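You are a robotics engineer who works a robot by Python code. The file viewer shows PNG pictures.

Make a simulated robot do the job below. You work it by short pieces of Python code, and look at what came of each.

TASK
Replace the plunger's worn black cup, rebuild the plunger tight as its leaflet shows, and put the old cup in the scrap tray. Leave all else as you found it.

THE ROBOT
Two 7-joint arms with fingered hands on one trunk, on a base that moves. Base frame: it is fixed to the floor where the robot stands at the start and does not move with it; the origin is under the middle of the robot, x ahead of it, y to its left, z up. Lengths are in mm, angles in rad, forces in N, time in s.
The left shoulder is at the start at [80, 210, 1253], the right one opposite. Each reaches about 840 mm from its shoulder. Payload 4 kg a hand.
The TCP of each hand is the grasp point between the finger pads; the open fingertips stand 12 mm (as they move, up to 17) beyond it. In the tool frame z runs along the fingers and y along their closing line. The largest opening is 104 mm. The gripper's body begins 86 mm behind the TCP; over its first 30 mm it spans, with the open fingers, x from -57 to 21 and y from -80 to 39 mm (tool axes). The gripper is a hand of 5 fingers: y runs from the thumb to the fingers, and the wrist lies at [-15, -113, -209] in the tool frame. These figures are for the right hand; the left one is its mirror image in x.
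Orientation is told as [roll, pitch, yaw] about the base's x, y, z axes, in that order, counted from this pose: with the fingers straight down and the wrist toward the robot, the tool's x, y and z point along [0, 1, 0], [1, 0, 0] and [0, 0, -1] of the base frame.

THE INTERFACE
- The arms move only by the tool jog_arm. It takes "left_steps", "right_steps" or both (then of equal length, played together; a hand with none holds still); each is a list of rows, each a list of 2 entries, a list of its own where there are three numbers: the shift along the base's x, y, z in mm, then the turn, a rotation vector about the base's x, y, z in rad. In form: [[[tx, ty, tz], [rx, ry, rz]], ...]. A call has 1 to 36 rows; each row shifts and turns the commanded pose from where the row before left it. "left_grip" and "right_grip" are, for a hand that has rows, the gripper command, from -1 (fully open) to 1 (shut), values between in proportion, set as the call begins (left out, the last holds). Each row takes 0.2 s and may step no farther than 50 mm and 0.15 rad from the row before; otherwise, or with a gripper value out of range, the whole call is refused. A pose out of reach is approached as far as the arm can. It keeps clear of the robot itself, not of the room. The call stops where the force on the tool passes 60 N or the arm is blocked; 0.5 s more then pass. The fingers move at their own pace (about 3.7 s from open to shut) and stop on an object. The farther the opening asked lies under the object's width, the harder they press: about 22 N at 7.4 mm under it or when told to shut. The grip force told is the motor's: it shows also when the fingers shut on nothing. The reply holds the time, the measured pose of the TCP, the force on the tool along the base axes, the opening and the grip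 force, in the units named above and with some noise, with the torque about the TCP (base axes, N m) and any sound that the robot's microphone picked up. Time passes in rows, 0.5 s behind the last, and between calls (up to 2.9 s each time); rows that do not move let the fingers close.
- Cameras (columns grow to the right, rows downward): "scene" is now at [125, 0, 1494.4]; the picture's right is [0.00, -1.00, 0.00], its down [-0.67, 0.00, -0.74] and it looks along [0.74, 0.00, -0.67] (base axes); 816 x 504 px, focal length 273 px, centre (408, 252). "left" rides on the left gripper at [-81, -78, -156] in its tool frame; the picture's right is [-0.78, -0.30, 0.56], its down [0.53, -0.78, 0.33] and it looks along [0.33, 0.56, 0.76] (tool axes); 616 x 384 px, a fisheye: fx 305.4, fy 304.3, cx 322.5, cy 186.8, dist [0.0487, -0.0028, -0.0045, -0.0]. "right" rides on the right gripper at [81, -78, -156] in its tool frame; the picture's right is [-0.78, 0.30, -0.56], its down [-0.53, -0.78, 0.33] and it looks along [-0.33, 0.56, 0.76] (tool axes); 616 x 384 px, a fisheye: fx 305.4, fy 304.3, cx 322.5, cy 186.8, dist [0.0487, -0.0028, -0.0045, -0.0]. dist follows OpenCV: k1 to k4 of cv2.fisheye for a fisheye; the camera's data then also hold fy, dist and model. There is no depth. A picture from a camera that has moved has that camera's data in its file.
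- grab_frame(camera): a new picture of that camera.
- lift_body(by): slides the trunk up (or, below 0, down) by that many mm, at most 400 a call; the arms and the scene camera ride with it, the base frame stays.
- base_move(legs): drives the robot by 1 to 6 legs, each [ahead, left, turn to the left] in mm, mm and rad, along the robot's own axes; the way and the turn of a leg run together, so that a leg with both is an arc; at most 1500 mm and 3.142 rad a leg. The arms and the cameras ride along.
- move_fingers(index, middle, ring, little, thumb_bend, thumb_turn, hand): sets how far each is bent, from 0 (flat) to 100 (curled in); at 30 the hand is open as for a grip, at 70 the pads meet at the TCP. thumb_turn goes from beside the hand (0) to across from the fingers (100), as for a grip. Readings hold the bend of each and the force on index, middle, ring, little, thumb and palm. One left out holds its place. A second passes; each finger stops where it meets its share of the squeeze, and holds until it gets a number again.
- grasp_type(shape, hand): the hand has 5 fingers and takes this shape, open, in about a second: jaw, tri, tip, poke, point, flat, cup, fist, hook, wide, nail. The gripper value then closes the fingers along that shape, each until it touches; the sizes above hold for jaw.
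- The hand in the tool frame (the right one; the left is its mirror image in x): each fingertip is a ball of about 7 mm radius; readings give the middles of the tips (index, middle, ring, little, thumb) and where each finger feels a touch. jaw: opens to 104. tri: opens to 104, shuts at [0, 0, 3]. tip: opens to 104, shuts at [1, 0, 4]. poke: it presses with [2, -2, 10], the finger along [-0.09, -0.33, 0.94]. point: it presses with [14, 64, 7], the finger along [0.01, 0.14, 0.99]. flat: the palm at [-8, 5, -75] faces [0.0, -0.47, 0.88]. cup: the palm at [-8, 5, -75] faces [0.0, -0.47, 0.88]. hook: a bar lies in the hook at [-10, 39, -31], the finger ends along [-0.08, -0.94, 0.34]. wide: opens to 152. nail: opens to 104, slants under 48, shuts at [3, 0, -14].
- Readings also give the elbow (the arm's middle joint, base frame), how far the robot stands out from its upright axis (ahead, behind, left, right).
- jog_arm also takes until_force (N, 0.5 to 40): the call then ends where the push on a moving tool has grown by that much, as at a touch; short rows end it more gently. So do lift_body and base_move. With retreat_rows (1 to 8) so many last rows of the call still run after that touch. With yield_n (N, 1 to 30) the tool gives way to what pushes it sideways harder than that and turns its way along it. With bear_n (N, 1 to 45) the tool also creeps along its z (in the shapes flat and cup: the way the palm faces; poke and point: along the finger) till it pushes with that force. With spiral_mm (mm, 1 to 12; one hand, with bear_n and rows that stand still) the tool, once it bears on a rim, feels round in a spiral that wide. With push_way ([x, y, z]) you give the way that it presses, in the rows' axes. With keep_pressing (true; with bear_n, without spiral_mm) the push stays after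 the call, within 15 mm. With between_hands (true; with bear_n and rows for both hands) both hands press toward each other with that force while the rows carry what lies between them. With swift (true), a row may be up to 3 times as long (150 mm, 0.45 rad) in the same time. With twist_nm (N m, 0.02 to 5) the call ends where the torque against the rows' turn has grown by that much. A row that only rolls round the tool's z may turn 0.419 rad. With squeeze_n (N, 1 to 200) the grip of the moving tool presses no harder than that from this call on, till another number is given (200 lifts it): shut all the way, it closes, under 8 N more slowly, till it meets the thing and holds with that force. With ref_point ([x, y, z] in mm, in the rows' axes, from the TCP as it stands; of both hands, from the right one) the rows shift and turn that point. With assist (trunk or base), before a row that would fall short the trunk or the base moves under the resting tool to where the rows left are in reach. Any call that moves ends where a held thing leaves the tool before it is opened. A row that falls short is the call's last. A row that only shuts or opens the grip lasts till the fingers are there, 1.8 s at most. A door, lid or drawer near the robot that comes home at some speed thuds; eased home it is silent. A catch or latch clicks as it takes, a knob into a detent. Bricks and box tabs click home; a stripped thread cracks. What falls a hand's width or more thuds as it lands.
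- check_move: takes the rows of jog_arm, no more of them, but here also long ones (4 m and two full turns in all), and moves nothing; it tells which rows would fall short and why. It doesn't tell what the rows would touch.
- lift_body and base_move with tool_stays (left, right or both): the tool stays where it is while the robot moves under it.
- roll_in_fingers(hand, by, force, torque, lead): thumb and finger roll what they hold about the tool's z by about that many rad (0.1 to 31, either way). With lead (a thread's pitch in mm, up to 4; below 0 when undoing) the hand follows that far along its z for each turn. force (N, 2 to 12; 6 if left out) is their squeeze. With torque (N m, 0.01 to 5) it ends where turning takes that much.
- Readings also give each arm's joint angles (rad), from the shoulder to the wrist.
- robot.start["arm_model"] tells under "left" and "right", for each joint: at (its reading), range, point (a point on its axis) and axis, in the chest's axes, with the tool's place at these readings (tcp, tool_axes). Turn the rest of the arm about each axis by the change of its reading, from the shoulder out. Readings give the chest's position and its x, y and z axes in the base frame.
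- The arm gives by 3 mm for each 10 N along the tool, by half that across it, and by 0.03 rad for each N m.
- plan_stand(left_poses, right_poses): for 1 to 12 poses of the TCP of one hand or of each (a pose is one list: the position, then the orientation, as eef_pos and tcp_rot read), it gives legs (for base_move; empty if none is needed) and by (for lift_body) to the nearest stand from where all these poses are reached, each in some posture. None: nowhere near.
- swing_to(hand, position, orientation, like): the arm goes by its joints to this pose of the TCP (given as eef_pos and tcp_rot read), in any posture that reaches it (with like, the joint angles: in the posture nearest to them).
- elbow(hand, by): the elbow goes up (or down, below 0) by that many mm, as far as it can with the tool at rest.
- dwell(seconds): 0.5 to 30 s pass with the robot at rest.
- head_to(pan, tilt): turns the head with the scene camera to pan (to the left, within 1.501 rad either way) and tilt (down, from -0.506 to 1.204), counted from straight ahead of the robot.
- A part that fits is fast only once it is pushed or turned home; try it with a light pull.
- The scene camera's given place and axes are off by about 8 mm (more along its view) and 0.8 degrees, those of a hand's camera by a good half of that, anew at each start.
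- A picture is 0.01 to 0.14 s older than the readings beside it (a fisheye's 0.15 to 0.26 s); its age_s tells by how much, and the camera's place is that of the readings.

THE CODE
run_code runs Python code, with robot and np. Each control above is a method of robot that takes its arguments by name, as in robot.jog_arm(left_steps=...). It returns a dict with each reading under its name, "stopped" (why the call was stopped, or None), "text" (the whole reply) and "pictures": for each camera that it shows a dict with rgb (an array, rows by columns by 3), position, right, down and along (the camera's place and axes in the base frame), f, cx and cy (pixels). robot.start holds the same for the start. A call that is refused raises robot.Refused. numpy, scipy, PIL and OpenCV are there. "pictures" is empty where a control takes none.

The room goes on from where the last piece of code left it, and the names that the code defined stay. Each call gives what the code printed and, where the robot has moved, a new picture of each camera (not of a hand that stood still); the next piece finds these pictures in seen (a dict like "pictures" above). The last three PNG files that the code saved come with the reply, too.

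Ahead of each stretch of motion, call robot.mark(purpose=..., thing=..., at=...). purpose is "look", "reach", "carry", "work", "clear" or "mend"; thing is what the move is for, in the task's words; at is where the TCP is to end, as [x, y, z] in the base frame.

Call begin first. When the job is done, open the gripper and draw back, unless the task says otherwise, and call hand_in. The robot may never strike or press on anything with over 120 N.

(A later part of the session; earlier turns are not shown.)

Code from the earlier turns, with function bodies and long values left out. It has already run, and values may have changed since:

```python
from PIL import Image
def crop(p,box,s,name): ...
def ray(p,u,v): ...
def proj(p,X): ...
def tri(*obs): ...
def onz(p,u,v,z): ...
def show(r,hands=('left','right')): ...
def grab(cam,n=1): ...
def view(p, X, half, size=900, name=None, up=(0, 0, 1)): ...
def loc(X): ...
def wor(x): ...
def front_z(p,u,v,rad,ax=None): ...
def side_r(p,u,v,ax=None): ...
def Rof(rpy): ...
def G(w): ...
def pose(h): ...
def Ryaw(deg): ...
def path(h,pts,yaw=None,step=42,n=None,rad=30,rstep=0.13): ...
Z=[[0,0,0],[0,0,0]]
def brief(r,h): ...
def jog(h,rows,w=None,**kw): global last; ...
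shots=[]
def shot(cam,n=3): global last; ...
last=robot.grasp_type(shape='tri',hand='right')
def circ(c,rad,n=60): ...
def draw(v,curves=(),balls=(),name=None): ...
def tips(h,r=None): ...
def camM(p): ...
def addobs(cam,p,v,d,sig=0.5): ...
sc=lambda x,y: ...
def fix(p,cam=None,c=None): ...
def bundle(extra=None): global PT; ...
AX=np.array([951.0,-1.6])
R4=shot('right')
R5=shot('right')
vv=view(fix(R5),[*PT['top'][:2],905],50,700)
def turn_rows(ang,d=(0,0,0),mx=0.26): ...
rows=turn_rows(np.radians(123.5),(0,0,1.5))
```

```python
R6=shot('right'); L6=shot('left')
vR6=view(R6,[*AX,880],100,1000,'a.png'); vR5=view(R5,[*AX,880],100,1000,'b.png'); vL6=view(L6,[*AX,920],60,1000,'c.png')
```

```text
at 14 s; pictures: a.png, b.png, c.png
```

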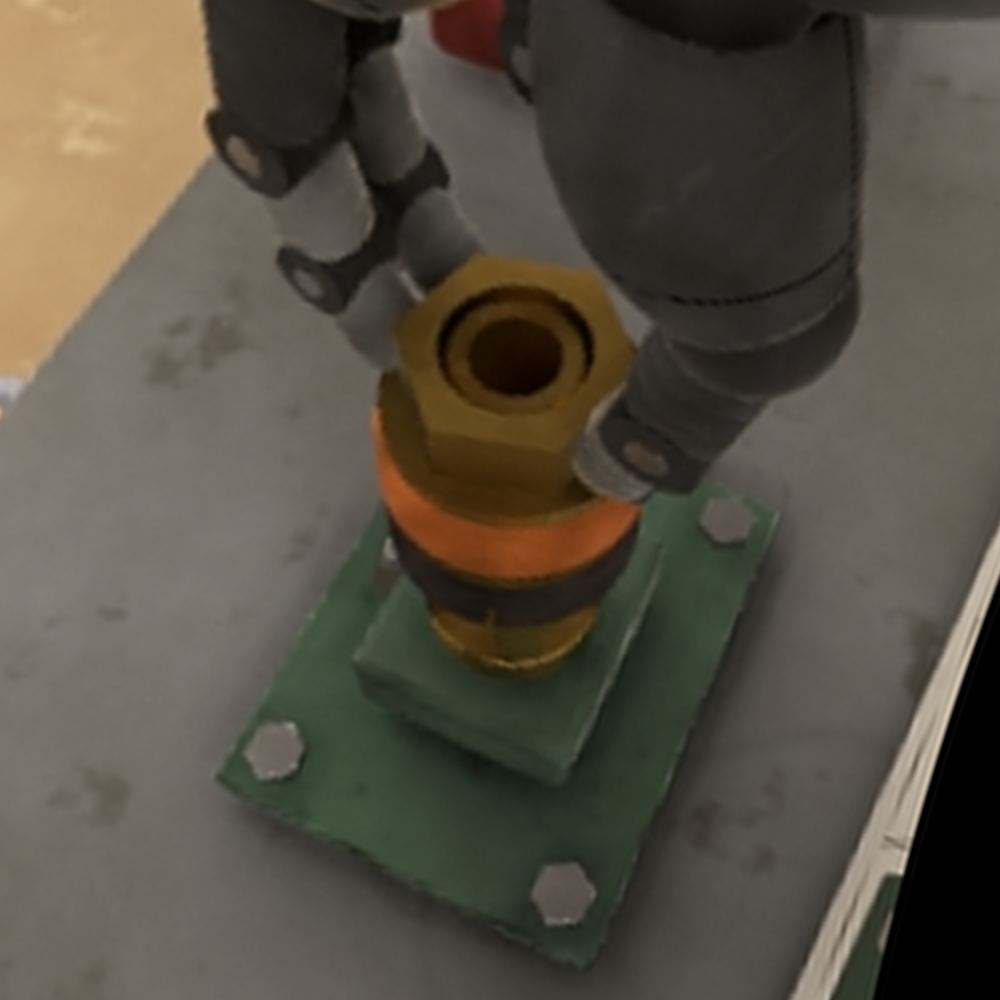

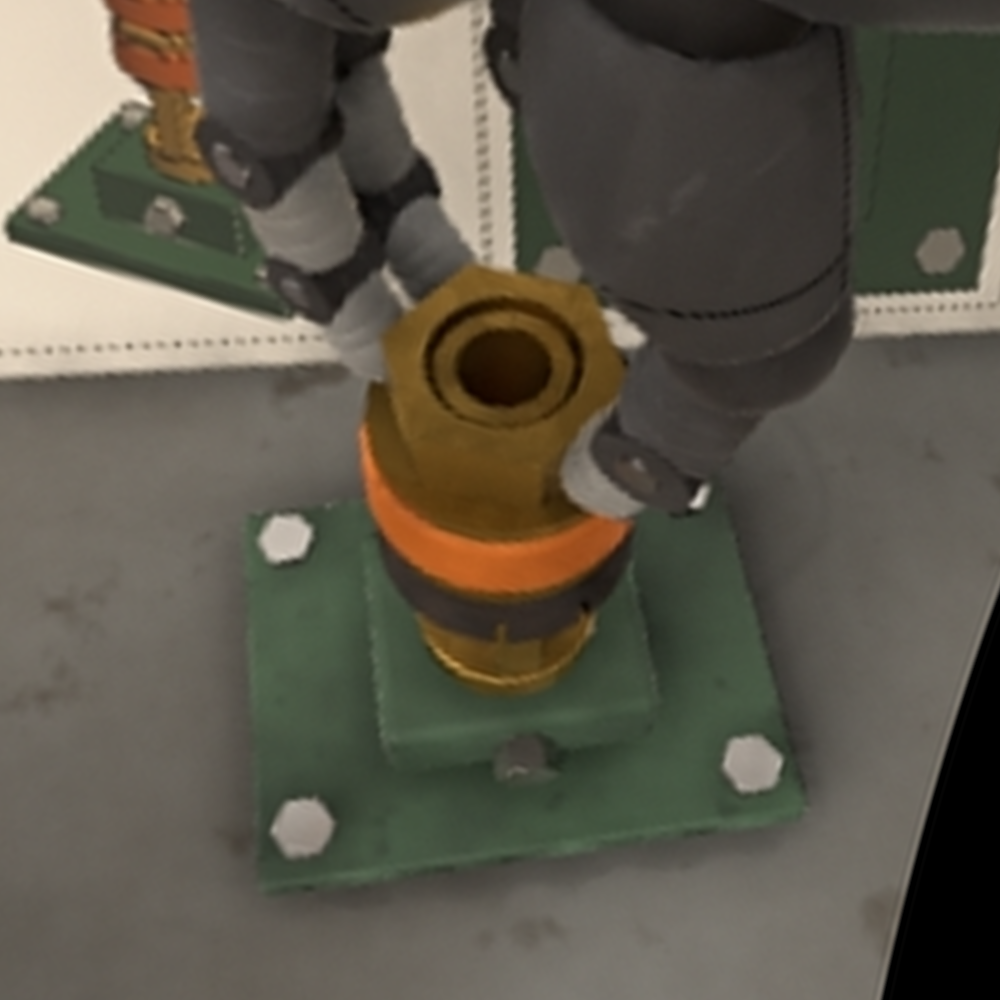

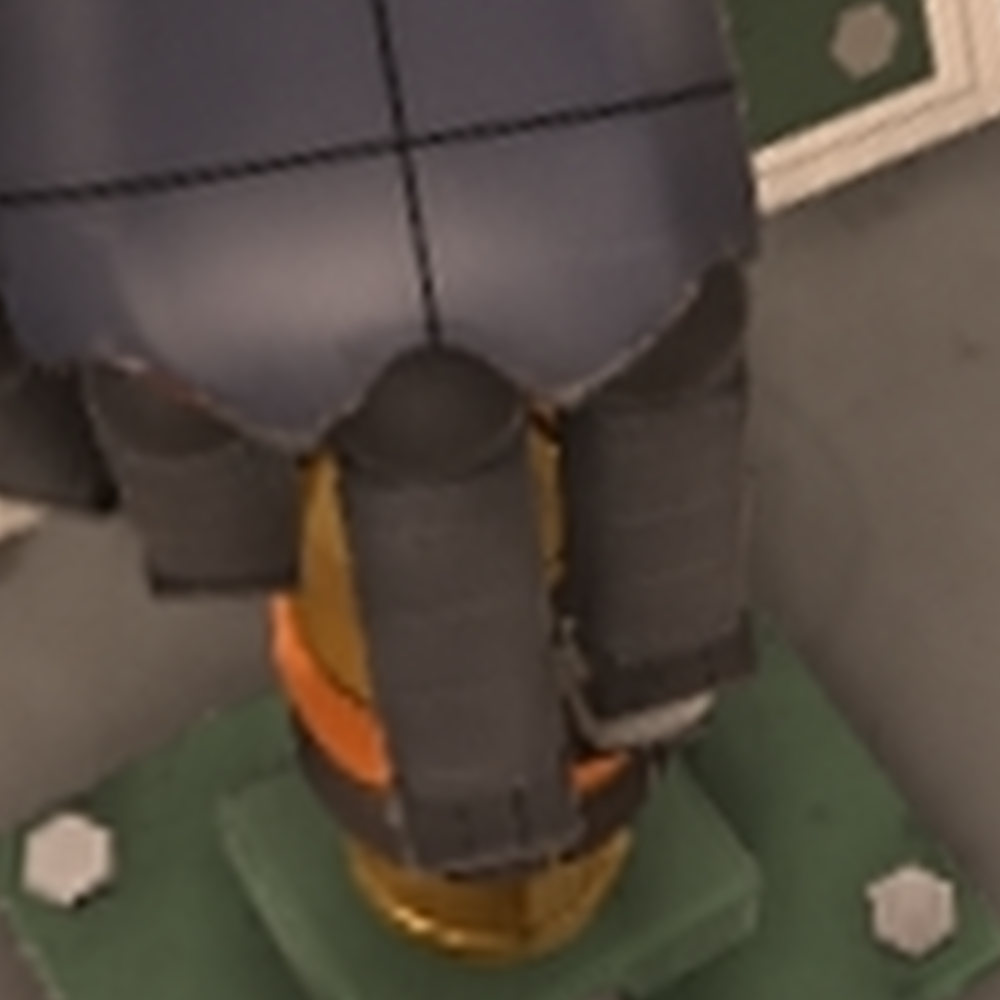

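```python
addobs('right',R6,vR6,[('top',(515,355)),('bFR',(274,750)),('bBR',(563,894)),('bBL',(727,521))],0.7)
addobs('right',R5,vR5,[('top',(503,364)),('bFL',(302,827)),('bFR',(753,764)),('bBL',(286,538))],0.7)
def ex(pt):
    c=(pt['bFL']+pt['bFR']+pt['bBL']+pt['bBR'])/4
    return list((c-pt['top'])[:2]/0.3)+[(pt[k][2]-c[2])/0.2 for k in ('bFL','bFR','bBL','bBR')]
bundle(ex)
```

```text
right [ 3.942 -3.3   -1.131] [ 7.48  -0.485  0.27 ]
left [ 1.188 -4.046 -5.169] [-1.889 -1.733 -3.404]
scene [-0.792 -1.796  7.924] [ 5.299 -9.69  -7.409]
bBL [997.251  44.165 817.184] [537.1  74.7 817.2] [0.413 0.355 1.113]
bBR [976.298 -58.587 817.085] [541.1 -30.  817.1] [0.509 0.496 1.12 ]
bFL [924.202  60.367 817.092] [462.3  73.2 817.1] [0.385 0.378 1.118]
bFR [901.77  -42.805 817.042] [464.9 -32.4 817. ] [0.343 0.35  1.106]
top [949.863   0.629 935.125] [501.4  21.2 935.1] [0.286 0.273 0.952]
res [0.9 1.1 0.6 1.  1.  0.6 0.5 1.  1.1 0.5 1.4 1.  1.7 0.8 0.8 0.8 1.  0.9 0.4 0.9 0.3 0.3 0.4 0.9 1.1 2.3 1.3 2.4 1.3 0.3 0.6 1.8 0.6 0.9 0.7 0.2 1.8
 1.7 1.7 2.4 0.7 3.1 1.7]
at 14 s; pictures: none, as the robot has not moved
```

```python
AX=np.array([950.1,0.4])
jog('right',[Z],w=54)
jog('right',turn_rows(-np.pi,(0.2,0.8,1.0),0.33))
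jog('right',[Z],w=0)
```

```text
[right] t=17.3 stop=None pos=[948.0, 1.0, 931.9] loc=[499.5  21.1 931.9] rot=[-0.001, -0.005, 2.644] yaw=165.2
   F=[-0.5, -0.5, 0.9] T=[-0.01, 0.03, 0.01] w=54.5 gf=0.1 ff=[0.0, 0.0, 0.1, 0.0, 0.1, 0.0]
   tips=[[9.5, 33.6, 4.2], [-9.4, 34.2, 3.9], [-25.1, -7.4, -55.0], [-36.1, -9.6, -61.5], [0.5, -34.8, 2.8]]
    right_mean force [0.08, 0.09, 0.08]
    right joints allow a turn about the tool's z of [4.014, -0.349]
[right] t=20.6 stop=None pos=[948.5, -1.5, 931.3] loc=[500.6  18.8 931.3] rot=[0.001, -0.003, -0.501] yaw=-15.0
   F=[-0.3, 0.6, 0.4] T=[0.02, 0.01, 0.0] w=54.5 gf=0.0 ff=[0.1, 0.0, 0.1, 0.1, 0.1, 0.0]
   tips=[[9.5, 33.6, 4.2], [-9.4, 34.2, 3.9], [-25.1, -7.4, -55.0], [-36.1, -9.6, -61.5], [0.5, -34.8, 2.8]]
    right joints allow a turn about the tool's z of [0.873, -3.491]
[right] t=22.3 stop=None pos=[950.0, -0.8, 931.5] loc=[501.9  19.9 931.5] rot=[0.002, -0.009, -0.501] yaw=-15.0
   F=[2.0, -2.6, 0.5] T=[-0.06, -0.11, 0.01] w=30.4 gf=21.6 ff=[11.2, 9.8, 0.0, 0.0, 19.6, 0.0]
   tips=[[8.8, 22.0, 4.0], [-9.2, 23.6, 3.8], [-24.6, -8.0, -60.9], [-36.3, -8.0, -66.7], [0.4, -22.5, 3.3]]
    right_mean force [1.14, -0.61, 0.5]
    right_touch [[9.5, 17.1, 4.4], [-4.9, 22.2, 11.4], None, None, [0.3, -18.2, 2.6]]
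    right joints allow a turn about the tool's z of [0.873, -3.491]
at 22 s; pictures: scene, right
```

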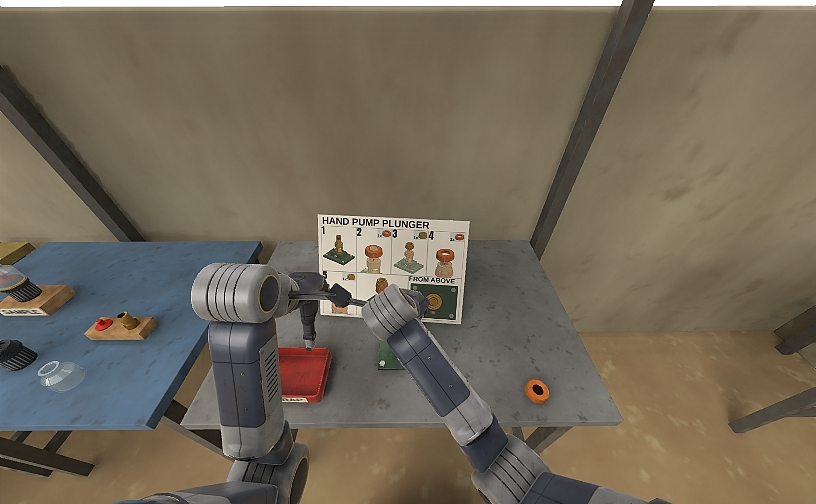

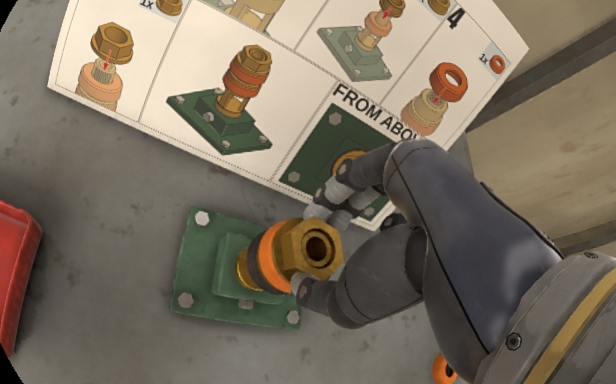

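```python
R7=shot('right')
jog('right',turn_rows(np.pi,(1.0,0.3,3.0),0.3)+[Z,Z])
R8=shot('right')
Image.fromarray(np.hstack([view(fix(p),[*AX,915],40,600)['rgb'] for p in (R7,R8)])).save('a.png')
```

```text
[right] t=25.4 stop=None pos=[950.6, 0.0, 934.1] loc=[502.3  20.8 934.1] rot=[-0.001, -0.013, 2.646] yaw=165.3
   F=[-0.5, 2.8, -4.9] T=[0.06, 0.06, -0.03] w=29.0 gf=22.1 ff=[10.9, 9.8, 0.0, 0.0, 19.0, 0.0]
   tips=[[8.8, 22.0, 4.0], [-9.2, 23.6, 3.8], [-25.6, -5.7, -66.5], [-37.3, -5.9, -72.3], [-0.7, -22.3, 2.5]]
    right_mean force [-0.98, 2.61, -3.9]
    right_touch [[8.6, 18.8, 4.0], [-4.7, 22.5, 10.8], None, None, [-1.7, -18.1, 3.0]]
    right joints allow a turn about the tool's z of [4.014, -0.175]
at 25 s; pictures: scene, right, a.png
```

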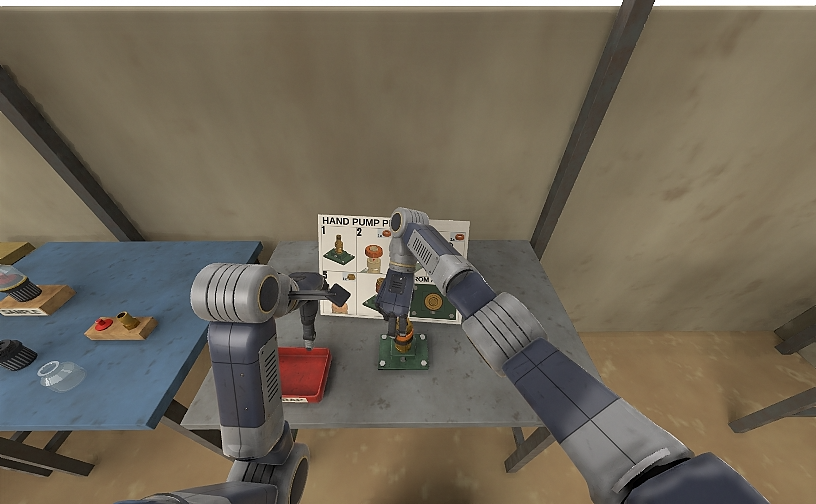

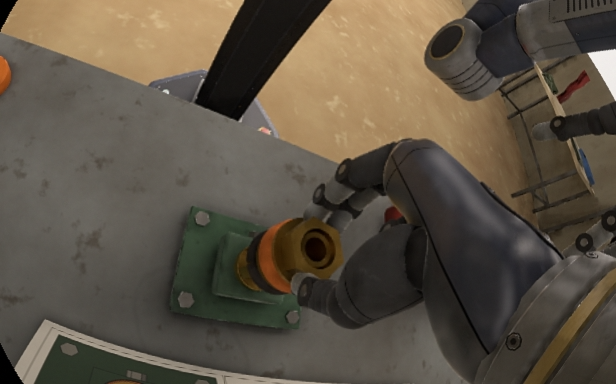

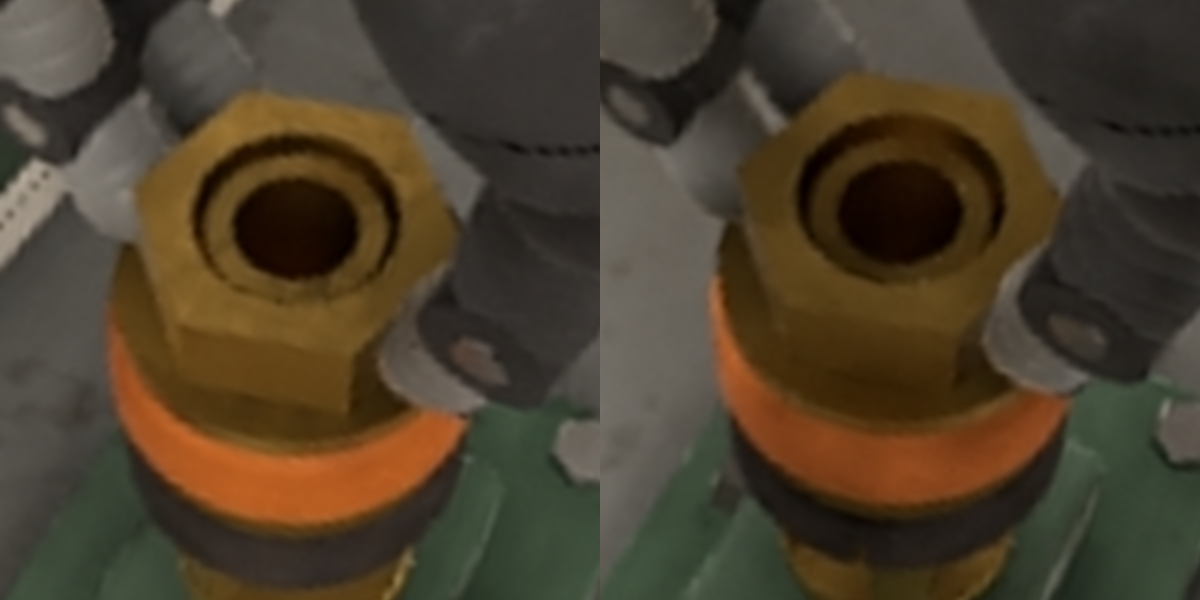

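```python
def unscrew_stroke():
    jog('right',[Z],w=54)
    jog('right',turn_rows(-np.pi,(-0.3,-0.3,-1.2),0.33))
    jog('right',[Z],w=0)
    a=shot('right',1)
    jog('right',turn_rows(np.pi,(0.3,0.8,3.2),0.3)+[Z,Z])
    b=shot('right')
    Image.fromarray(np.hstack([view(fix(p),[*AX,915],40,600)['rgb'] for p in (a,b)])).save('a.png')
unscrew_stroke()
```

```text
[right] t=27.9 stop=None pos=[950.4, -0.1, 934.3] loc=[502.1  20.6 934.3] rot=[0.0, -0.013, 2.646] yaw=165.3
   F=[0.1, 0.6, -0.4] T=[-0.03, -0.01, 0.0] w=53.2 gf=0.0 ff=[0.0, 0.0, 0.0, 0.0, 0.0, 0.0]
   tips=[[9.1, 34.0, 4.1], [-9.6, 33.5, 3.6], [-24.8, -6.4, -56.7], [-36.5, -8.6, -61.7], [-0.1, -34.9, 2.8]]
    right_mean force [0.11, 0.5, -0.25]
    right joints allow a turn about the tool's z of [4.014, -0.349]
[right] t=30.6 stop=None pos=[950.5, -0.7, 933.7] loc=[502.3  20.1 933.7] rot=[0.006, -0.002, -0.5] yaw=-15.0
   F=[0.3, 0.0, 0.7] T=[-0.03, -0.03, 0.01] w=53.2 gf=0.1 ff=[0.1, 0.1, 0.1, 0.1, 0.1, 0.1]
   tips=[[9.1, 34.0, 4.1], [-9.6, 33.5, 3.6], [-24.8, -6.4, -56.7], [-36.5, -8.6, -61.7], [-0.1, -34.9, 2.8]]
    right joints allow a turn about the tool's z of [0.873, -3.491]
[right] t=32.3 stop=None pos=[951.0, -0.6, 933.9] loc=[502.8  20.3 933.9] rot=[0.003, -0.006, -0.494] yaw=-14.6
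   F=[2.2, -1.6, 0.8] T=[-0.04, -0.06, -0.01] w=27.2 gf=22.1 ff=[10.9, 14.2, 0.0, 0.0, 19.9, 0.1]
   tips=[[9.0, 21.3, 4.2], [-9.1, 21.3, 4.3], [-25.1, -7.1, -60.2], [-36.8, -7.1, -65.9], [-0.6, -24.0, 2.9]]
    right_mean force [0.94, -0.47, 0.43]
    right_touch [[8.6, 16.4, 4.1], [-10.3, 18.1, 5.0], None, None, [0.6, -18.9, 3.3]]
    right joints allow a turn about the tool's z of [0.873, -3.491]
[right] t=35.2 stop=None pos=[949.7, 1.0, 935.0] loc=[501.1  21.5 935. ] rot=[0.002, -0.009, 2.643] yaw=165.1
   F=[-4.6, 1.6, -4.3] T=[0.05, 0.05, -0.05] w=26.3 gf=21.9 ff=[12.5, 14.0, 0.0, 0.0, 20.2, 0.0]
   tips=[[9.0, 21.3, 4.2], [-8.6, 21.7, 4.3], [-25.0, -4.3, -66.0], [-37.3, -6.6, -69.6], [1.2, -23.4, 2.9]]
    right_mean force [-5.73, 1.03, -4.0]
    right_touch [[8.6, 17.0, 3.9], [-8.3, 18.0, 4.7], None, None, [1.2, -18.8, 3.6]]
    right joints allow a turn about the tool's z of [4.014, -0.175]
at 35 s; pictures: scene, a.png
```

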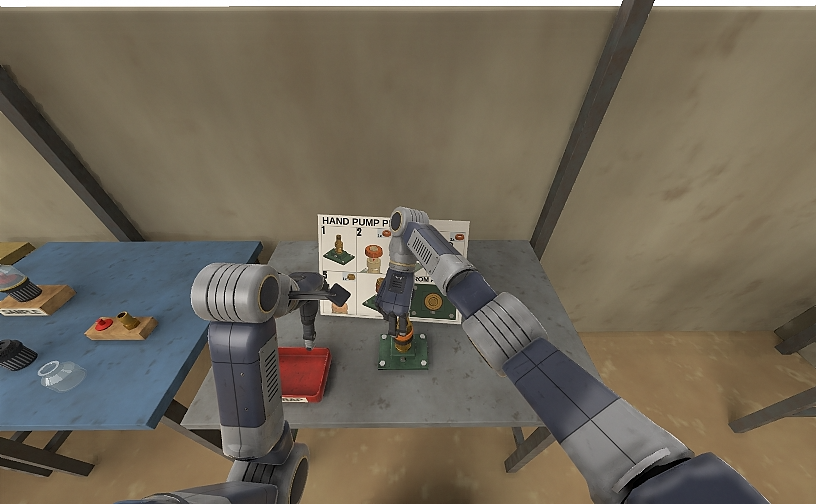

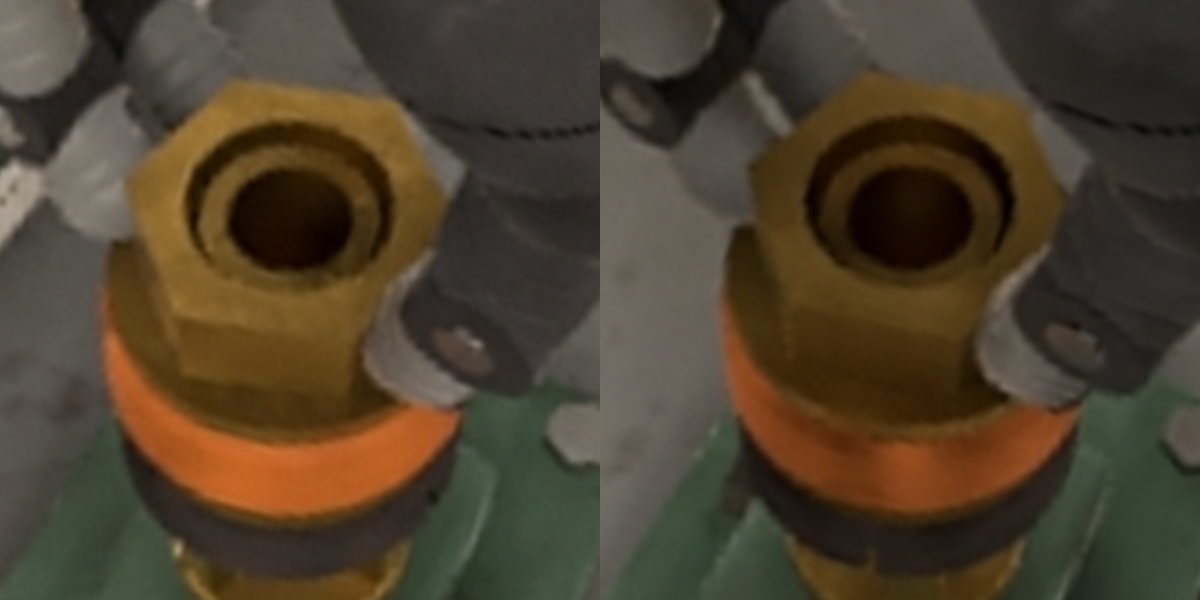

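```python
def unscrew_stroke(d1=(0,0,-1.5),d2=(0,0,3.2)):
    jog('right',[Z],w=54)
    jog('right',turn_rows(-np.pi,d1,0.33))
    jog('right',[Z],w=0)
    a=shot('right',1)
    jog('right',turn_rows(np.pi,d2,0.3)+[Z,Z])
    b=shot('right')
    Image.fromarray(np.hstack([view(fix(p),[*AX,915],40,600)['rgb'] for p in (a,b)])).save('a.png')
unscrew_stroke((0.5,-0.8,-1.5),(-1.6,0.9,3.2))
```

```text
[right] t=38.4 stop=None pos=[948.2, 0.3, 934.5] loc=[499.9  20.5 934.5] rot=[0.002, -0.007, 2.645] yaw=165.2
   F=[0.5, 0.0, -0.5] T=[-0.02, 0.0, 0.01] w=54.3 gf=0.1 ff=[0.1, 0.0, 0.0, 0.0, 0.0, 0.0]
   tips=[[8.9, 34.4, 4.3], [-8.8, 35.1, 4.8], [-24.8, -6.8, -54.8], [-36.9, -8.3, -61.5], [0.2, -35.6, 3.1]]
    right_mean force [-0.13, -0.01, -0.23]
    right joints allow a turn about the tool's z of [4.014, -0.349]
[right] t=41.8 stop=None pos=[951.2, -1.0, 934.0] loc=[503.1  20.  934. ] rot=[-0.003, -0.003, -0.501] yaw=-15.0
   F=[-0.2, -0.7, -0.2] T=[0.02, 0.01, 0.03] w=54.3 gf=0.1 ff=[0.0, 0.0, 0.0, 0.1, 0.1, 0.0]
   tips=[[8.9, 34.4, 4.3], [-8.8, 35.1, 4.8], [-24.8, -6.8, -54.8], [-36.9, -8.3, -61.5], [0.2, -35.6, 3.1]]
    right joints allow a turn about the tool's z of [0.873, -3.491]
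[right] t=43.5 stop=None pos=[951.7, -0.8, 934.3] loc=[503.5  20.3 934.3] rot=[-0.003, -0.007, -0.502] yaw=-15.1
   F=[1.9, -1.4, 0.0] T=[-0.06, -0.08, 0.01] w=26.7 gf=22.0 ff=[10.8, 10.2, 0.0, 0.0, 20.4, 0.0]
   tips=[[9.9, 19.0, 3.5], [-9.4, 21.2, 5.4], [-25.2, -7.6, -59.8], [-36.0, -6.4, -66.5], [0.3, -24.5, 3.1]]
    right_mean force [0.69, -0.38, 0.1]
    right_touch [[9.1, 15.3, 3.0], [-4.3, 19.7, 12.2], None, None, [0.2, -19.9, 3.0]]
    right joints allow a turn about the tool's z of [0.873, -3.491]
[right] t=46.5 stop=None pos=[951.1, 1.0, 935.5] loc=[502.5  21.9 935.5] rot=[0.0, -0.011, 2.643] yaw=165.1
   F=[-4.0, 3.0, -3.0] T=[0.07, 0.09, -0.02] w=25.5 gf=21.3 ff=[11.6, 11.6, 0.0, 0.0, 19.6, 0.1]
   tips=[[10.2, 19.6, 4.0], [-9.4, 21.2, 5.4], [-24.4, -4.5, -65.8], [-37.6, -6.2, -71.0], [0.3, -24.5, 3.1]]
    right_mean force [-3.2, 2.74, -3.27]
    right_touch [[9.2, 15.6, 3.3], [-5.0, 21.8, 11.5], None, None, [0.3, -20.8, 2.7]]
    right joints allow a turn about the tool's z of [4.014, -0.349]
at 47 s; pictures: scene, a.png
```

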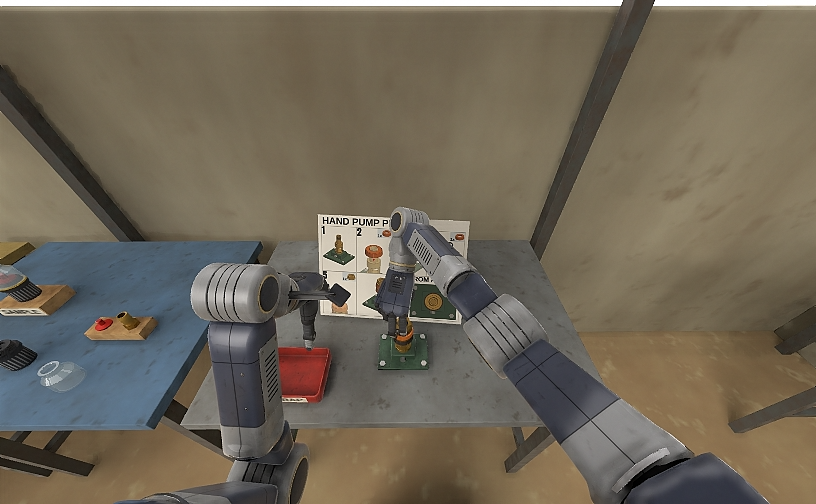

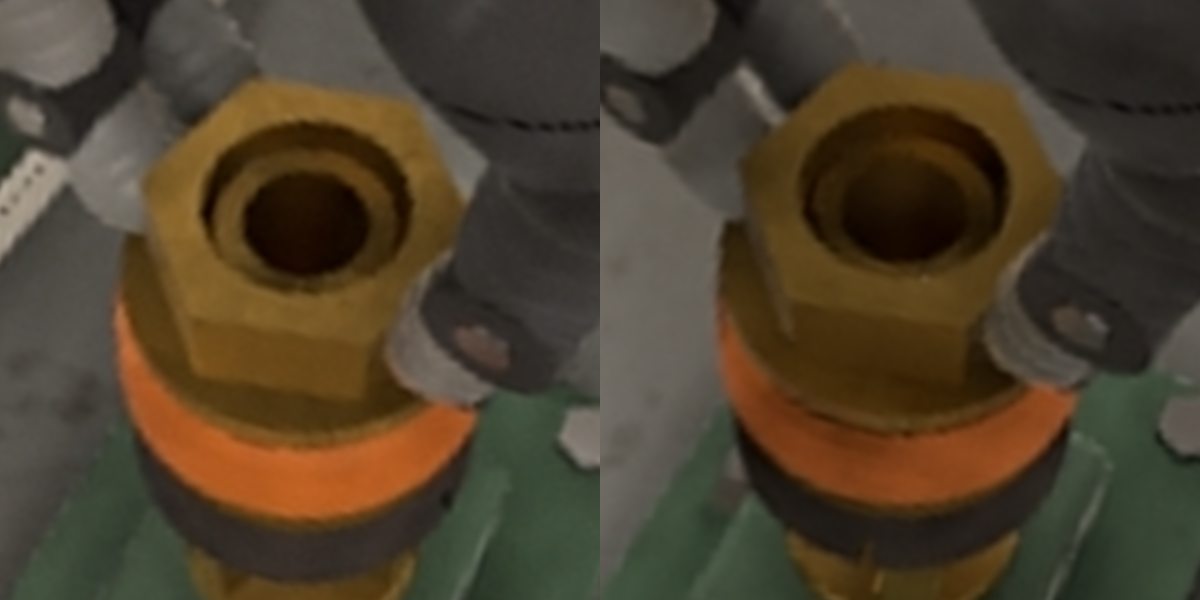

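```python
unscrew_stroke((0.2,-0.2,-1.2),(-0.3,0.6,3.4))
```

```text
[right] t=49.1 stop=None pos=[948.3, 1.2, 935.4] loc=[499.7  21.4 935.4] rot=[-0.004, -0.001, 2.646] yaw=165.3
   F=[-0.7, 0.4, -1.0] T=[0.01, 0.02, 0.0] w=54.7 gf=0.1 ff=[0.0, 0.0, 0.0, 0.1, 0.1, 0.1]
   tips=[[9.1, 34.0, 4.1], [-9.0, 34.7, 4.0], [-25.0, -6.7, -54.8], [-35.7, -9.1, -61.8], [0.0, -36.3, 3.4]]
    right_mean force [-0.13, 0.31, -0.43]
    right joints allow a turn about the tool's z of [4.014, -0.349]
[right] t=51.7 stop=None pos=[950.4, -0.4, 937.6] loc=[502.2  20.4 937.6] rot=[0.004, -0.005, -0.501] yaw=-15.0
   F=[0.3, -0.9, 0.9] T=[-0.03, 0.04, 0.02] w=54.7 gf=0.0 ff=[0.0, 0.1, 0.0, 0.1, 0.0, 0.0]
   tips=[[8.8, 34.0, 4.0], [-9.0, 34.7, 4.0], [-25.0, -6.7, -54.8], [-35.7, -9.1, -61.8], [0.0, -36.3, 3.4]]
    right joints allow a turn about the tool's z of [0.873, -3.491]
[right] t=53.5 stop=None pos=[950.6, 0.1, 937.1] loc=[502.2  20.9 937.1] rot=[0.003, -0.004, -0.505] yaw=-15.2
   F=[-0.2, -0.6, -0.5] T=[0.0, -0.02, -0.01] w=29.1 gf=21.7 ff=[10.4, 11.2, 0.1, 0.0, 21.0, 0.1]
   tips=[[8.7, 20.9, 4.2], [-8.9, 22.5, 4.1], [-23.8, -7.2, -60.9], [-36.3, -7.6, -66.6], [-1.0, -23.9, 3.3]]
    right_mean force [0.53, -0.11, -0.03]
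    right_touch [[7.6, 17.6, 4.1], [-8.9, 17.9, 4.0], None, None, [-0.1, -17.9, 3.0]]
    right joints allow a turn about the tool's z of [0.873, -3.491]
[right] t=56.5 stop=None pos=[949.1, 2.3, 938.7] loc=[500.3  22.7 938.7] rot=[0.003, -0.005, 2.639] yaw=164.9
   F=[-2.7, -1.5, -3.4] T=[-0.03, -0.03, -0.05] w=27.5 gf=21.5 ff=[10.7, 10.8, 0.1, 0.0, 20.2, 0.0]
   tips=[[8.0, 21.7, 4.0], [-8.3, 22.0, 4.7], [-24.9, -4.0, -66.1], [-37.0, -4.7, -70.9], [1.7, -22.9, 2.9]]
    right_mean force [-2.05, -1.85, -3.9]
    right_touch [[7.5, 16.6, 3.5], [-8.2, 17.6, 4.3], None, None, [2.3, -18.4, 3.1]]
    right joints allow a turn about the tool's z of [4.014, -0.349]
at 57 s; pictures: scene, a.png
```

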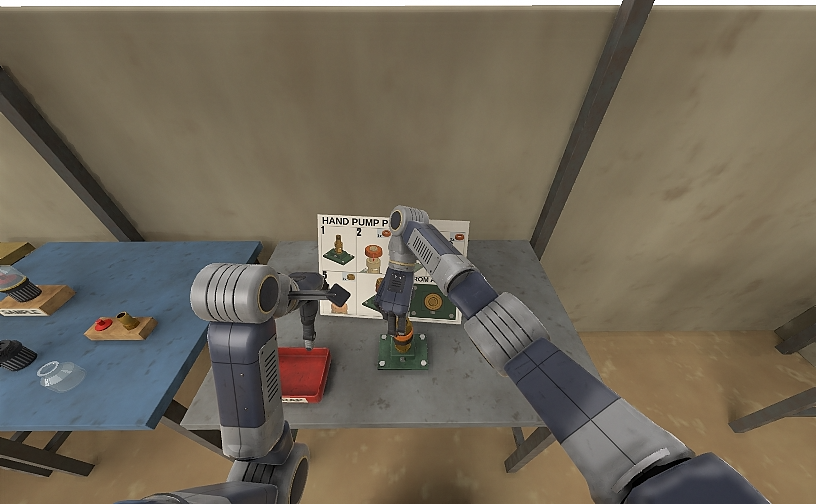

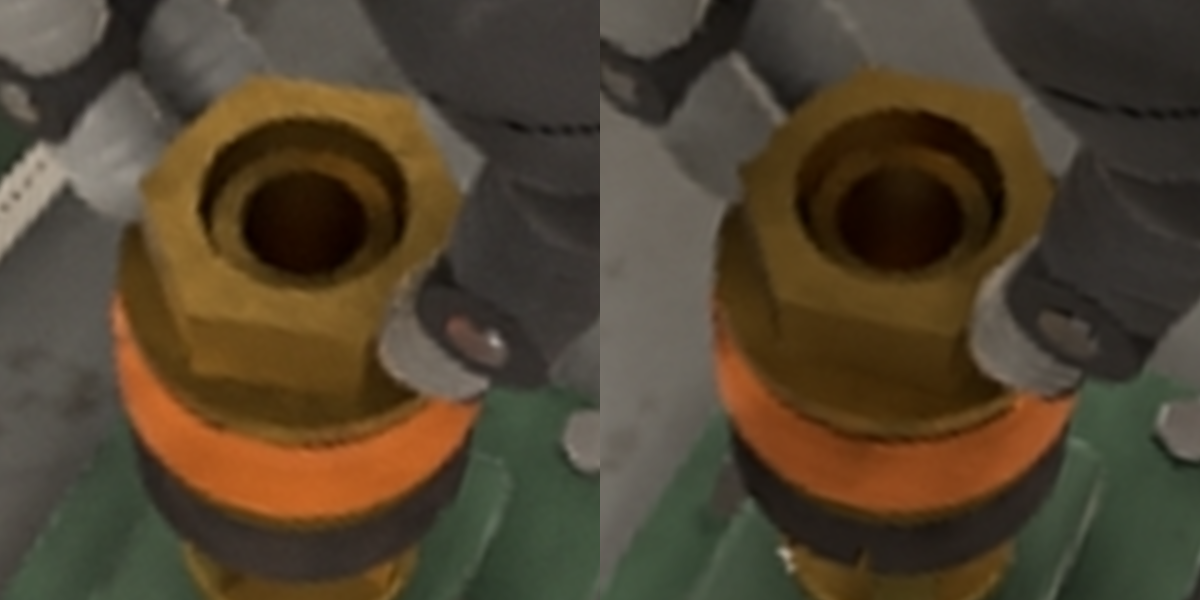

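```python
unscrew_stroke((0.4,-0.9,-2.8),(-0.5,0.6,3.4))
```

```text
[right] t=58.9 stop=None pos=[949.4, 0.9, 938.2] loc=[500.9  21.4 938.2] rot=[0.002, -0.006, 2.638] yaw=164.8
   F=[-0.2, -0.3, 0.3] T=[0.01, 0.0, 0.03] w=54.3 gf=0.1 ff=[0.0, 0.0, 0.0, 0.1, 0.0, 0.0]
   tips=[[8.7, 34.1, 4.0], [-7.7, 34.2, 3.6], [-25.0, -7.2, -56.4], [-35.4, -8.2, -62.2], [-0.5, -35.0, 3.2]]
    right_mean force [-0.25, -0.74, -0.8]
    right joints allow a turn about the tool's z of [4.014, -0.349]
[right] t=61.5 stop=None pos=[949.5, 1.1, 937.0] loc=[500.9  21.6 937. ] rot=[0.002, -0.002, -0.502] yaw=-15.1
   F=[0.1, -0.4, -0.4] T=[0.0, 0.02, -0.02] w=54.1 gf=0.1 ff=[0.0, 0.0, 0.0, 0.1, 0.0, 0.0]
   tips=[[8.7, 34.1, 4.0], [-7.7, 34.2, 3.6], [-25.4, -7.0, -55.0], [-38.3, -8.1, -62.3], [-0.5, -35.0, 3.2]]
    right joints allow a turn about the tool's z of [0.873, -3.491]
[right] t=63.1 stop=None pos=[949.9, 0.9, 936.6] loc=[501.4  21.5 936.6] rot=[0.003, -0.002, -0.501] yaw=-15.0
   F=[0.9, -1.0, 0.0] T=[-0.01, -0.05, 0.03] w=29.3 gf=22.1 ff=[10.4, 11.7, 0.0, 0.0, 20.8, 0.0]
   tips=[[8.6, 23.5, 3.9], [-9.2, 22.4, 4.0], [-24.3, -7.4, -60.0], [-36.2, -7.8, -65.8], [0.8, -22.3, 3.8]]
    right_mean force [0.58, -0.4, -0.03]
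    right_touch [[9.2, 19.6, 4.2], [-9.1, 18.8, 3.7], None, None, [-0.6, -17.3, 2.6]]
    right joints allow a turn about the tool's z of [0.873, -3.491]
[right] t=66.3 stop=None pos=[950.8, 0.8, 938.4] loc=[502.3  21.6 938.4] rot=[0.005, -0.004, 2.637] yaw=164.8
   F=[-0.4, -4.5, -7.9] T=[-0.04, -0.05, -0.02] w=26.2 gf=22.1 ff=[9.6, 9.1, 0.1, 0.0, 21.1, 0.0]
   tips=[[9.1, 22.2, 4.0], [-9.2, 20.6, 4.3], [-25.6, -4.0, -65.9], [-37.4, -5.6, -69.9], [2.8, -23.2, 2.1]]
    right_mean force [0.3, -3.81, -7.87]
    right_touch [[8.9, 18.2, 4.1], [-9.0, 17.6, 4.1], None, None, [2.1, -19.0, 2.6]]
    right joints allow a turn about the tool's z of [4.014, -0.349]
at 66 s; pictures: scene, a.png
```

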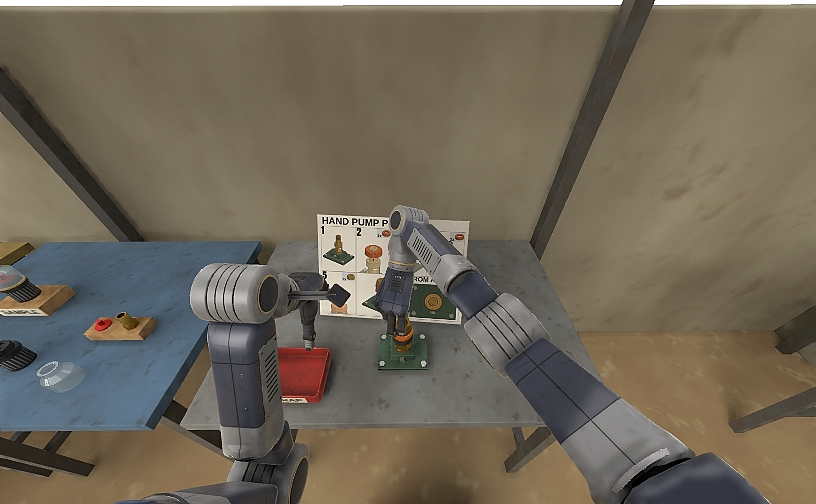

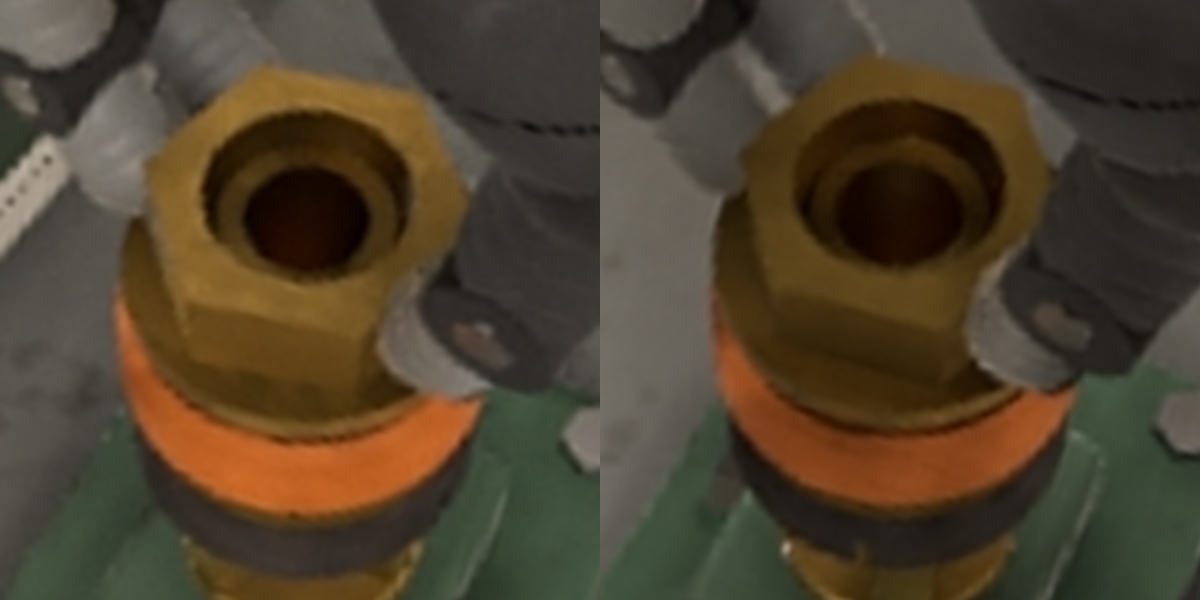

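```python
total=1035
for i in range(2):
    unscrew_stroke((0.3,-0.7,-2.0),(-0.3,0.4,3.0)); total+=180
    print('TOTAL',total,last['right_mean force'])
    if last['right_mean force'][2]>-2.6 or last['stopped']: break
```

```text
[right] t=68.7 stop=None pos=[950.5, 1.0, 938.1] loc=[501.9  21.7 938.1] rot=[0.007, -0.01, 2.639] yaw=164.9
   F=[0.1, -1.0, -0.5] T=[0.0, 0.01, -0.01] w=54.9 gf=0.1 ff=[0.0, 0.1, 0.0, 0.0, 0.1, 0.0]
   tips=[[8.8, 33.4, 3.7], [-7.8, 34.0, 4.3], [-25.6, -6.8, -55.3], [-37.0, -8.2, -61.9], [0.1, -34.7, 2.7]]
    right_mean force [-0.07, -0.86, -1.26]
    right joints allow a turn about the tool's z of [4.014, -0.349]
[right] t=71.9 stop=None pos=[950.4, -0.1, 938.0] loc=[502.1  20.6 938. ] rot=[-0.002, -0.003, -0.501] yaw=-15.0
   F=[-0.7, -1.2, -0.8] T=[0.03, -0.02, 0.01] w=54.3 gf=0.0 ff=[0.0, 0.1, 0.0, 0.0, 0.1, 0.0]
   tips=[[8.8, 33.4, 3.7], [-7.8, 34.0, 4.3], [-25.6, -6.8, -55.3], [-37.0, -8.2, -61.9], [0.1, -34.7, 2.7]]
    right joints allow a turn about the tool's z of [0.873, -3.491]
[right] t=73.6 stop=None pos=[950.6, -0.3, 937.8] loc=[502.3  20.5 937.8] rot=[0.0, -0.003, -0.501] yaw=-15.0
   F=[0.7, -0.3, -0.5] T=[-0.02, -0.03, 0.01] w=26.3 gf=21.6 ff=[12.1, 10.6, 0.1, 0.0, 20.9, 0.0]
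   tips=[[8.3, 22.1, 4.0], [-9.2, 21.5, 3.5], [-24.7, -7.7, -60.7], [-35.6, -7.6, -66.1], [0.2, -23.3, 2.8]]
    right_mean force [0.46, -0.37, 0.06]
    right_touch [[10.0, 17.8, 3.8], [-9.0, 18.0, 4.5], None, None, [0.5, -18.6, 2.8]]
    right joints allow a turn about the tool's z of [0.873, -3.491]
[right] t=76.6 stop=None pos=[950.2, 0.1, 940.4] loc=[501.8  20.8 940.4] rot=[0.0, -0.009, 2.639] yaw=164.9
   F=[-3.9, -1.5, -5.1] T=[0.02, 0.06, -0.03] w=25.1 gf=21.5 ff=[13.3, 11.4, 0.0, 0.0, 21.4, 0.0]
   tips=[[8.9, 22.9, 5.6], [-8.7, 22.1, 4.2], [-25.4, -4.0, -65.2], [-37.3, -5.8, -71.2], [0.8, -23.4, 3.2]]
    right_mean force [-4.4, -0.41, -6.13]
    right_touch [[9.2, 18.2, 5.3], [-7.9, 18.3, 3.7], None, None, [1.0, -17.8, 2.2]]
    right joints allow a turn about the tool's z of [4.014, -0.349]
TOTAL 1215 [-4.4, -0.41, -6.13]
[right] t=79.1 stop=None pos=[948.7, -0.9, 940.1] loc=[500.6  19.5 940.1] rot=[0.003, -0.017, 2.64] yaw=165.0
   F=[-0.2, -0.4, 0.7] T=[0.01, 0.01, 0.01] w=54.5 gf=0.1 ff=[0.1, 0.0, 0.1, 0.0, 0.0, 0.0]
   tips=[[8.9, 34.4, 3.6], [-8.6, 34.0, 3.4], [-25.4, -7.1, -55.9], [-36.4, -7.3, -63.3], [-0.6, -34.9, 3.7]]
    right_mean force [-0.21, -0.29, -0.25]
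    right joints allow a turn about the tool's z of [4.189, -0.349]
[right] t=81.7 stop=None pos=[950.5, 0.5, 940.9] loc=[502.   21.3 940.9] rot=[0.004, -0.005, -0.507] yaw=-15.4
   F=[0.6, 0.5, 0.1] T=[-0.01, 0.01, -0.03] w=54.5 gf=0.1 ff=[0.0, 0.1, 0.1, 0.0, 0.0, 0.1]
   tips=[[8.9, 34.4, 3.6], [-8.6, 34.0, 3.4], [-25.0, -7.6, -55.2], [-37.1, -7.3, -61.4], [-0.6, -34.9, 3.7]]
    right joints allow a turn about the tool's z of [0.873, -3.491]
[right] t=83.4 stop=None pos=[951.0, 0.1, 941.1] loc=[502.6  21.  941.1] rot=[0.0, -0.004, -0.502] yaw=-15.1
   F=[2.0, -1.6, -0.5] T=[-0.01, -0.06, 0.0] w=27.3 gf=21.8 ff=[13.6, 10.3, 0.1, 0.1, 21.3, 0.0]
   tips=[[8.8, 21.3, 5.2], [-9.0, 21.2, 4.3], [-24.9, -7.2, -60.4], [-36.7, -7.8, -66.2], [0.3, -22.6, 3.7]]
    right_mean force [0.83, -0.78, -0.08]
    right_touch [[9.3, 16.8, 5.4], [-8.3, 17.0, 4.1], None, None, [0.3, -19.0, 2.7]]
    right joints allow a turn about the tool's z of [0.873, -3.491]
[right] t=86.3 stop=None pos=[949.5, -0.4, 941.9] loc=[501.3  20.1 941.9] rot=[0.002, -0.005, 2.637] yaw=164.8
   F=[-2.4, 1.9, -1.8] T=[-0.03, 0.03, -0.03] w=26.2 gf=22.3 ff=[13.5, 10.1, 0.0, 0.1, 20.7, 0.0]
   tips=[[9.7, 21.7, 5.0], [-9.0, 21.2, 4.3], [-24.5, -4.9, -64.7], [-37.5, -5.3, -71.3], [0.3, -22.6, 3.7]]
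    right_mean force [-2.18, 1.4, -2.22]
    right_touch [[9.9, 16.9, 4.8], [-9.0, 17.4, 3.4], None, None, [-0.5, -18.7, 2.3]]
    right joints allow a turn about the tool's z of [4.189, -0.175]
TOTAL 1395 [-2.18, 1.4, -2.22]
at 86 s; pictures: scene, right, a.png
```

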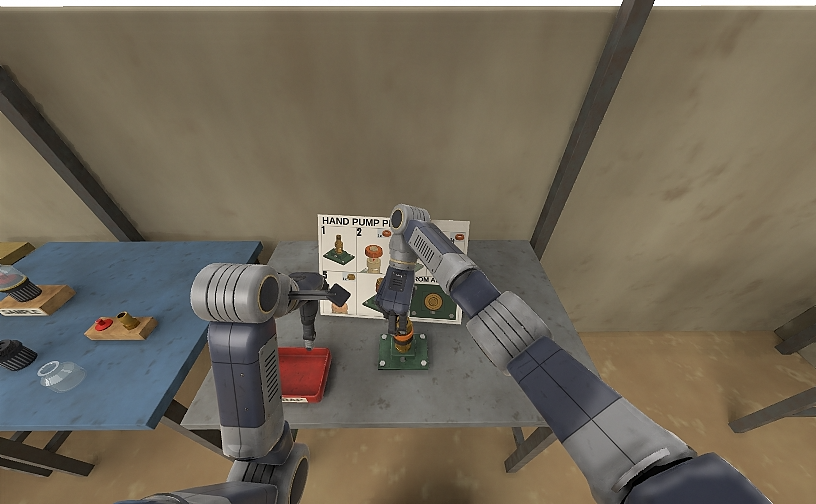

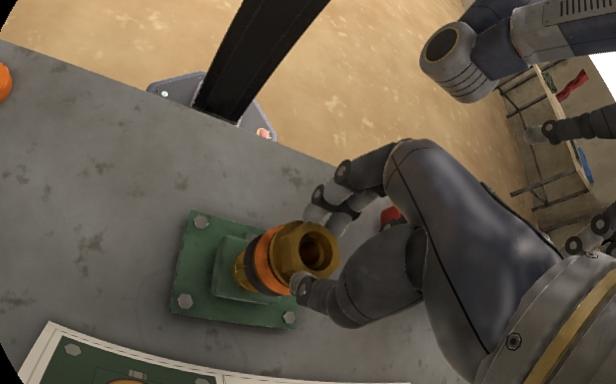

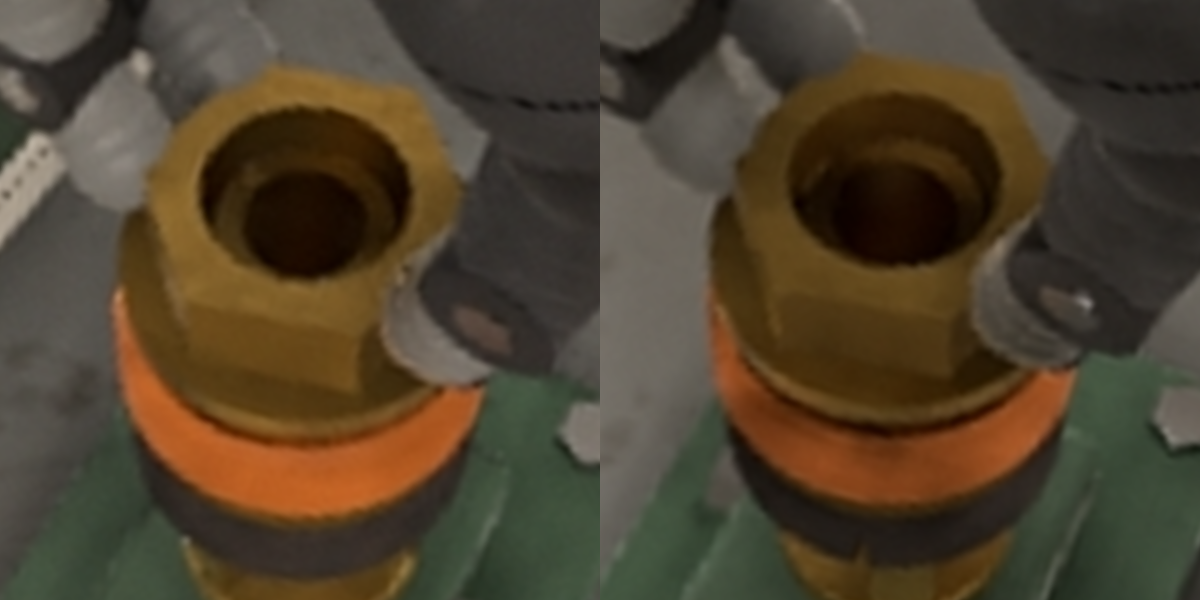

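```python
for p,uv in ((shots[-2],(306,193)),(shots[-1],(296,179))):
    print(side_r(view(fix(p),[*AX,915],40,600),*uv))
jog('right',[[[-0.1,0.05,1.5],[0,0,0]]]*3+[Z,Z],until_force=5)
b=shot('right'); view(fix(b),[*AX,915],40,600,'a.png');
```

```text
(np.float64(0.7), np.float64(940.0))
(np.float64(0.5), np.float64(943.3))
[right] t=87.6 stop=stopped in row 4 (right hand): the force on the tool changed by as much as was asked; the commanded pose now lies on the row's line, as far along as the tool got pos=[949.4, -0.3, 941.8] loc=[501.2  20.2 941.8] rot=[0.003, -0.011, 2.642] yaw=165.1
   F=[-1.4, -0.1, 0.5] T=[-0.01, -0.01, -0.04] w=26.0 gf=22.2 ff=[13.1, 9.8, 0.0, 0.1, 21.7, 0.0]
   tips=[[9.7, 21.7, 5.0], [-9.0, 21.2, 4.3], [-24.5, -4.9, -64.7], [-37.5, -5.3, -71.3], [0.3, -22.6, 3.7]]
    right_touch [[10.3, 16.9, 4.8], [-8.9, 17.1, 4.3], None, None, [-0.8, -18.2, 2.4]]
    right joints allow a turn about the tool's z of [4.189, -0.175]
    stopped in row 4 (right hand) the force on the tool changed by as much as was asked; the commanded pose now lies on the row's line, as far along as the tool got
at 88 s; pictures: scene, a.png
```

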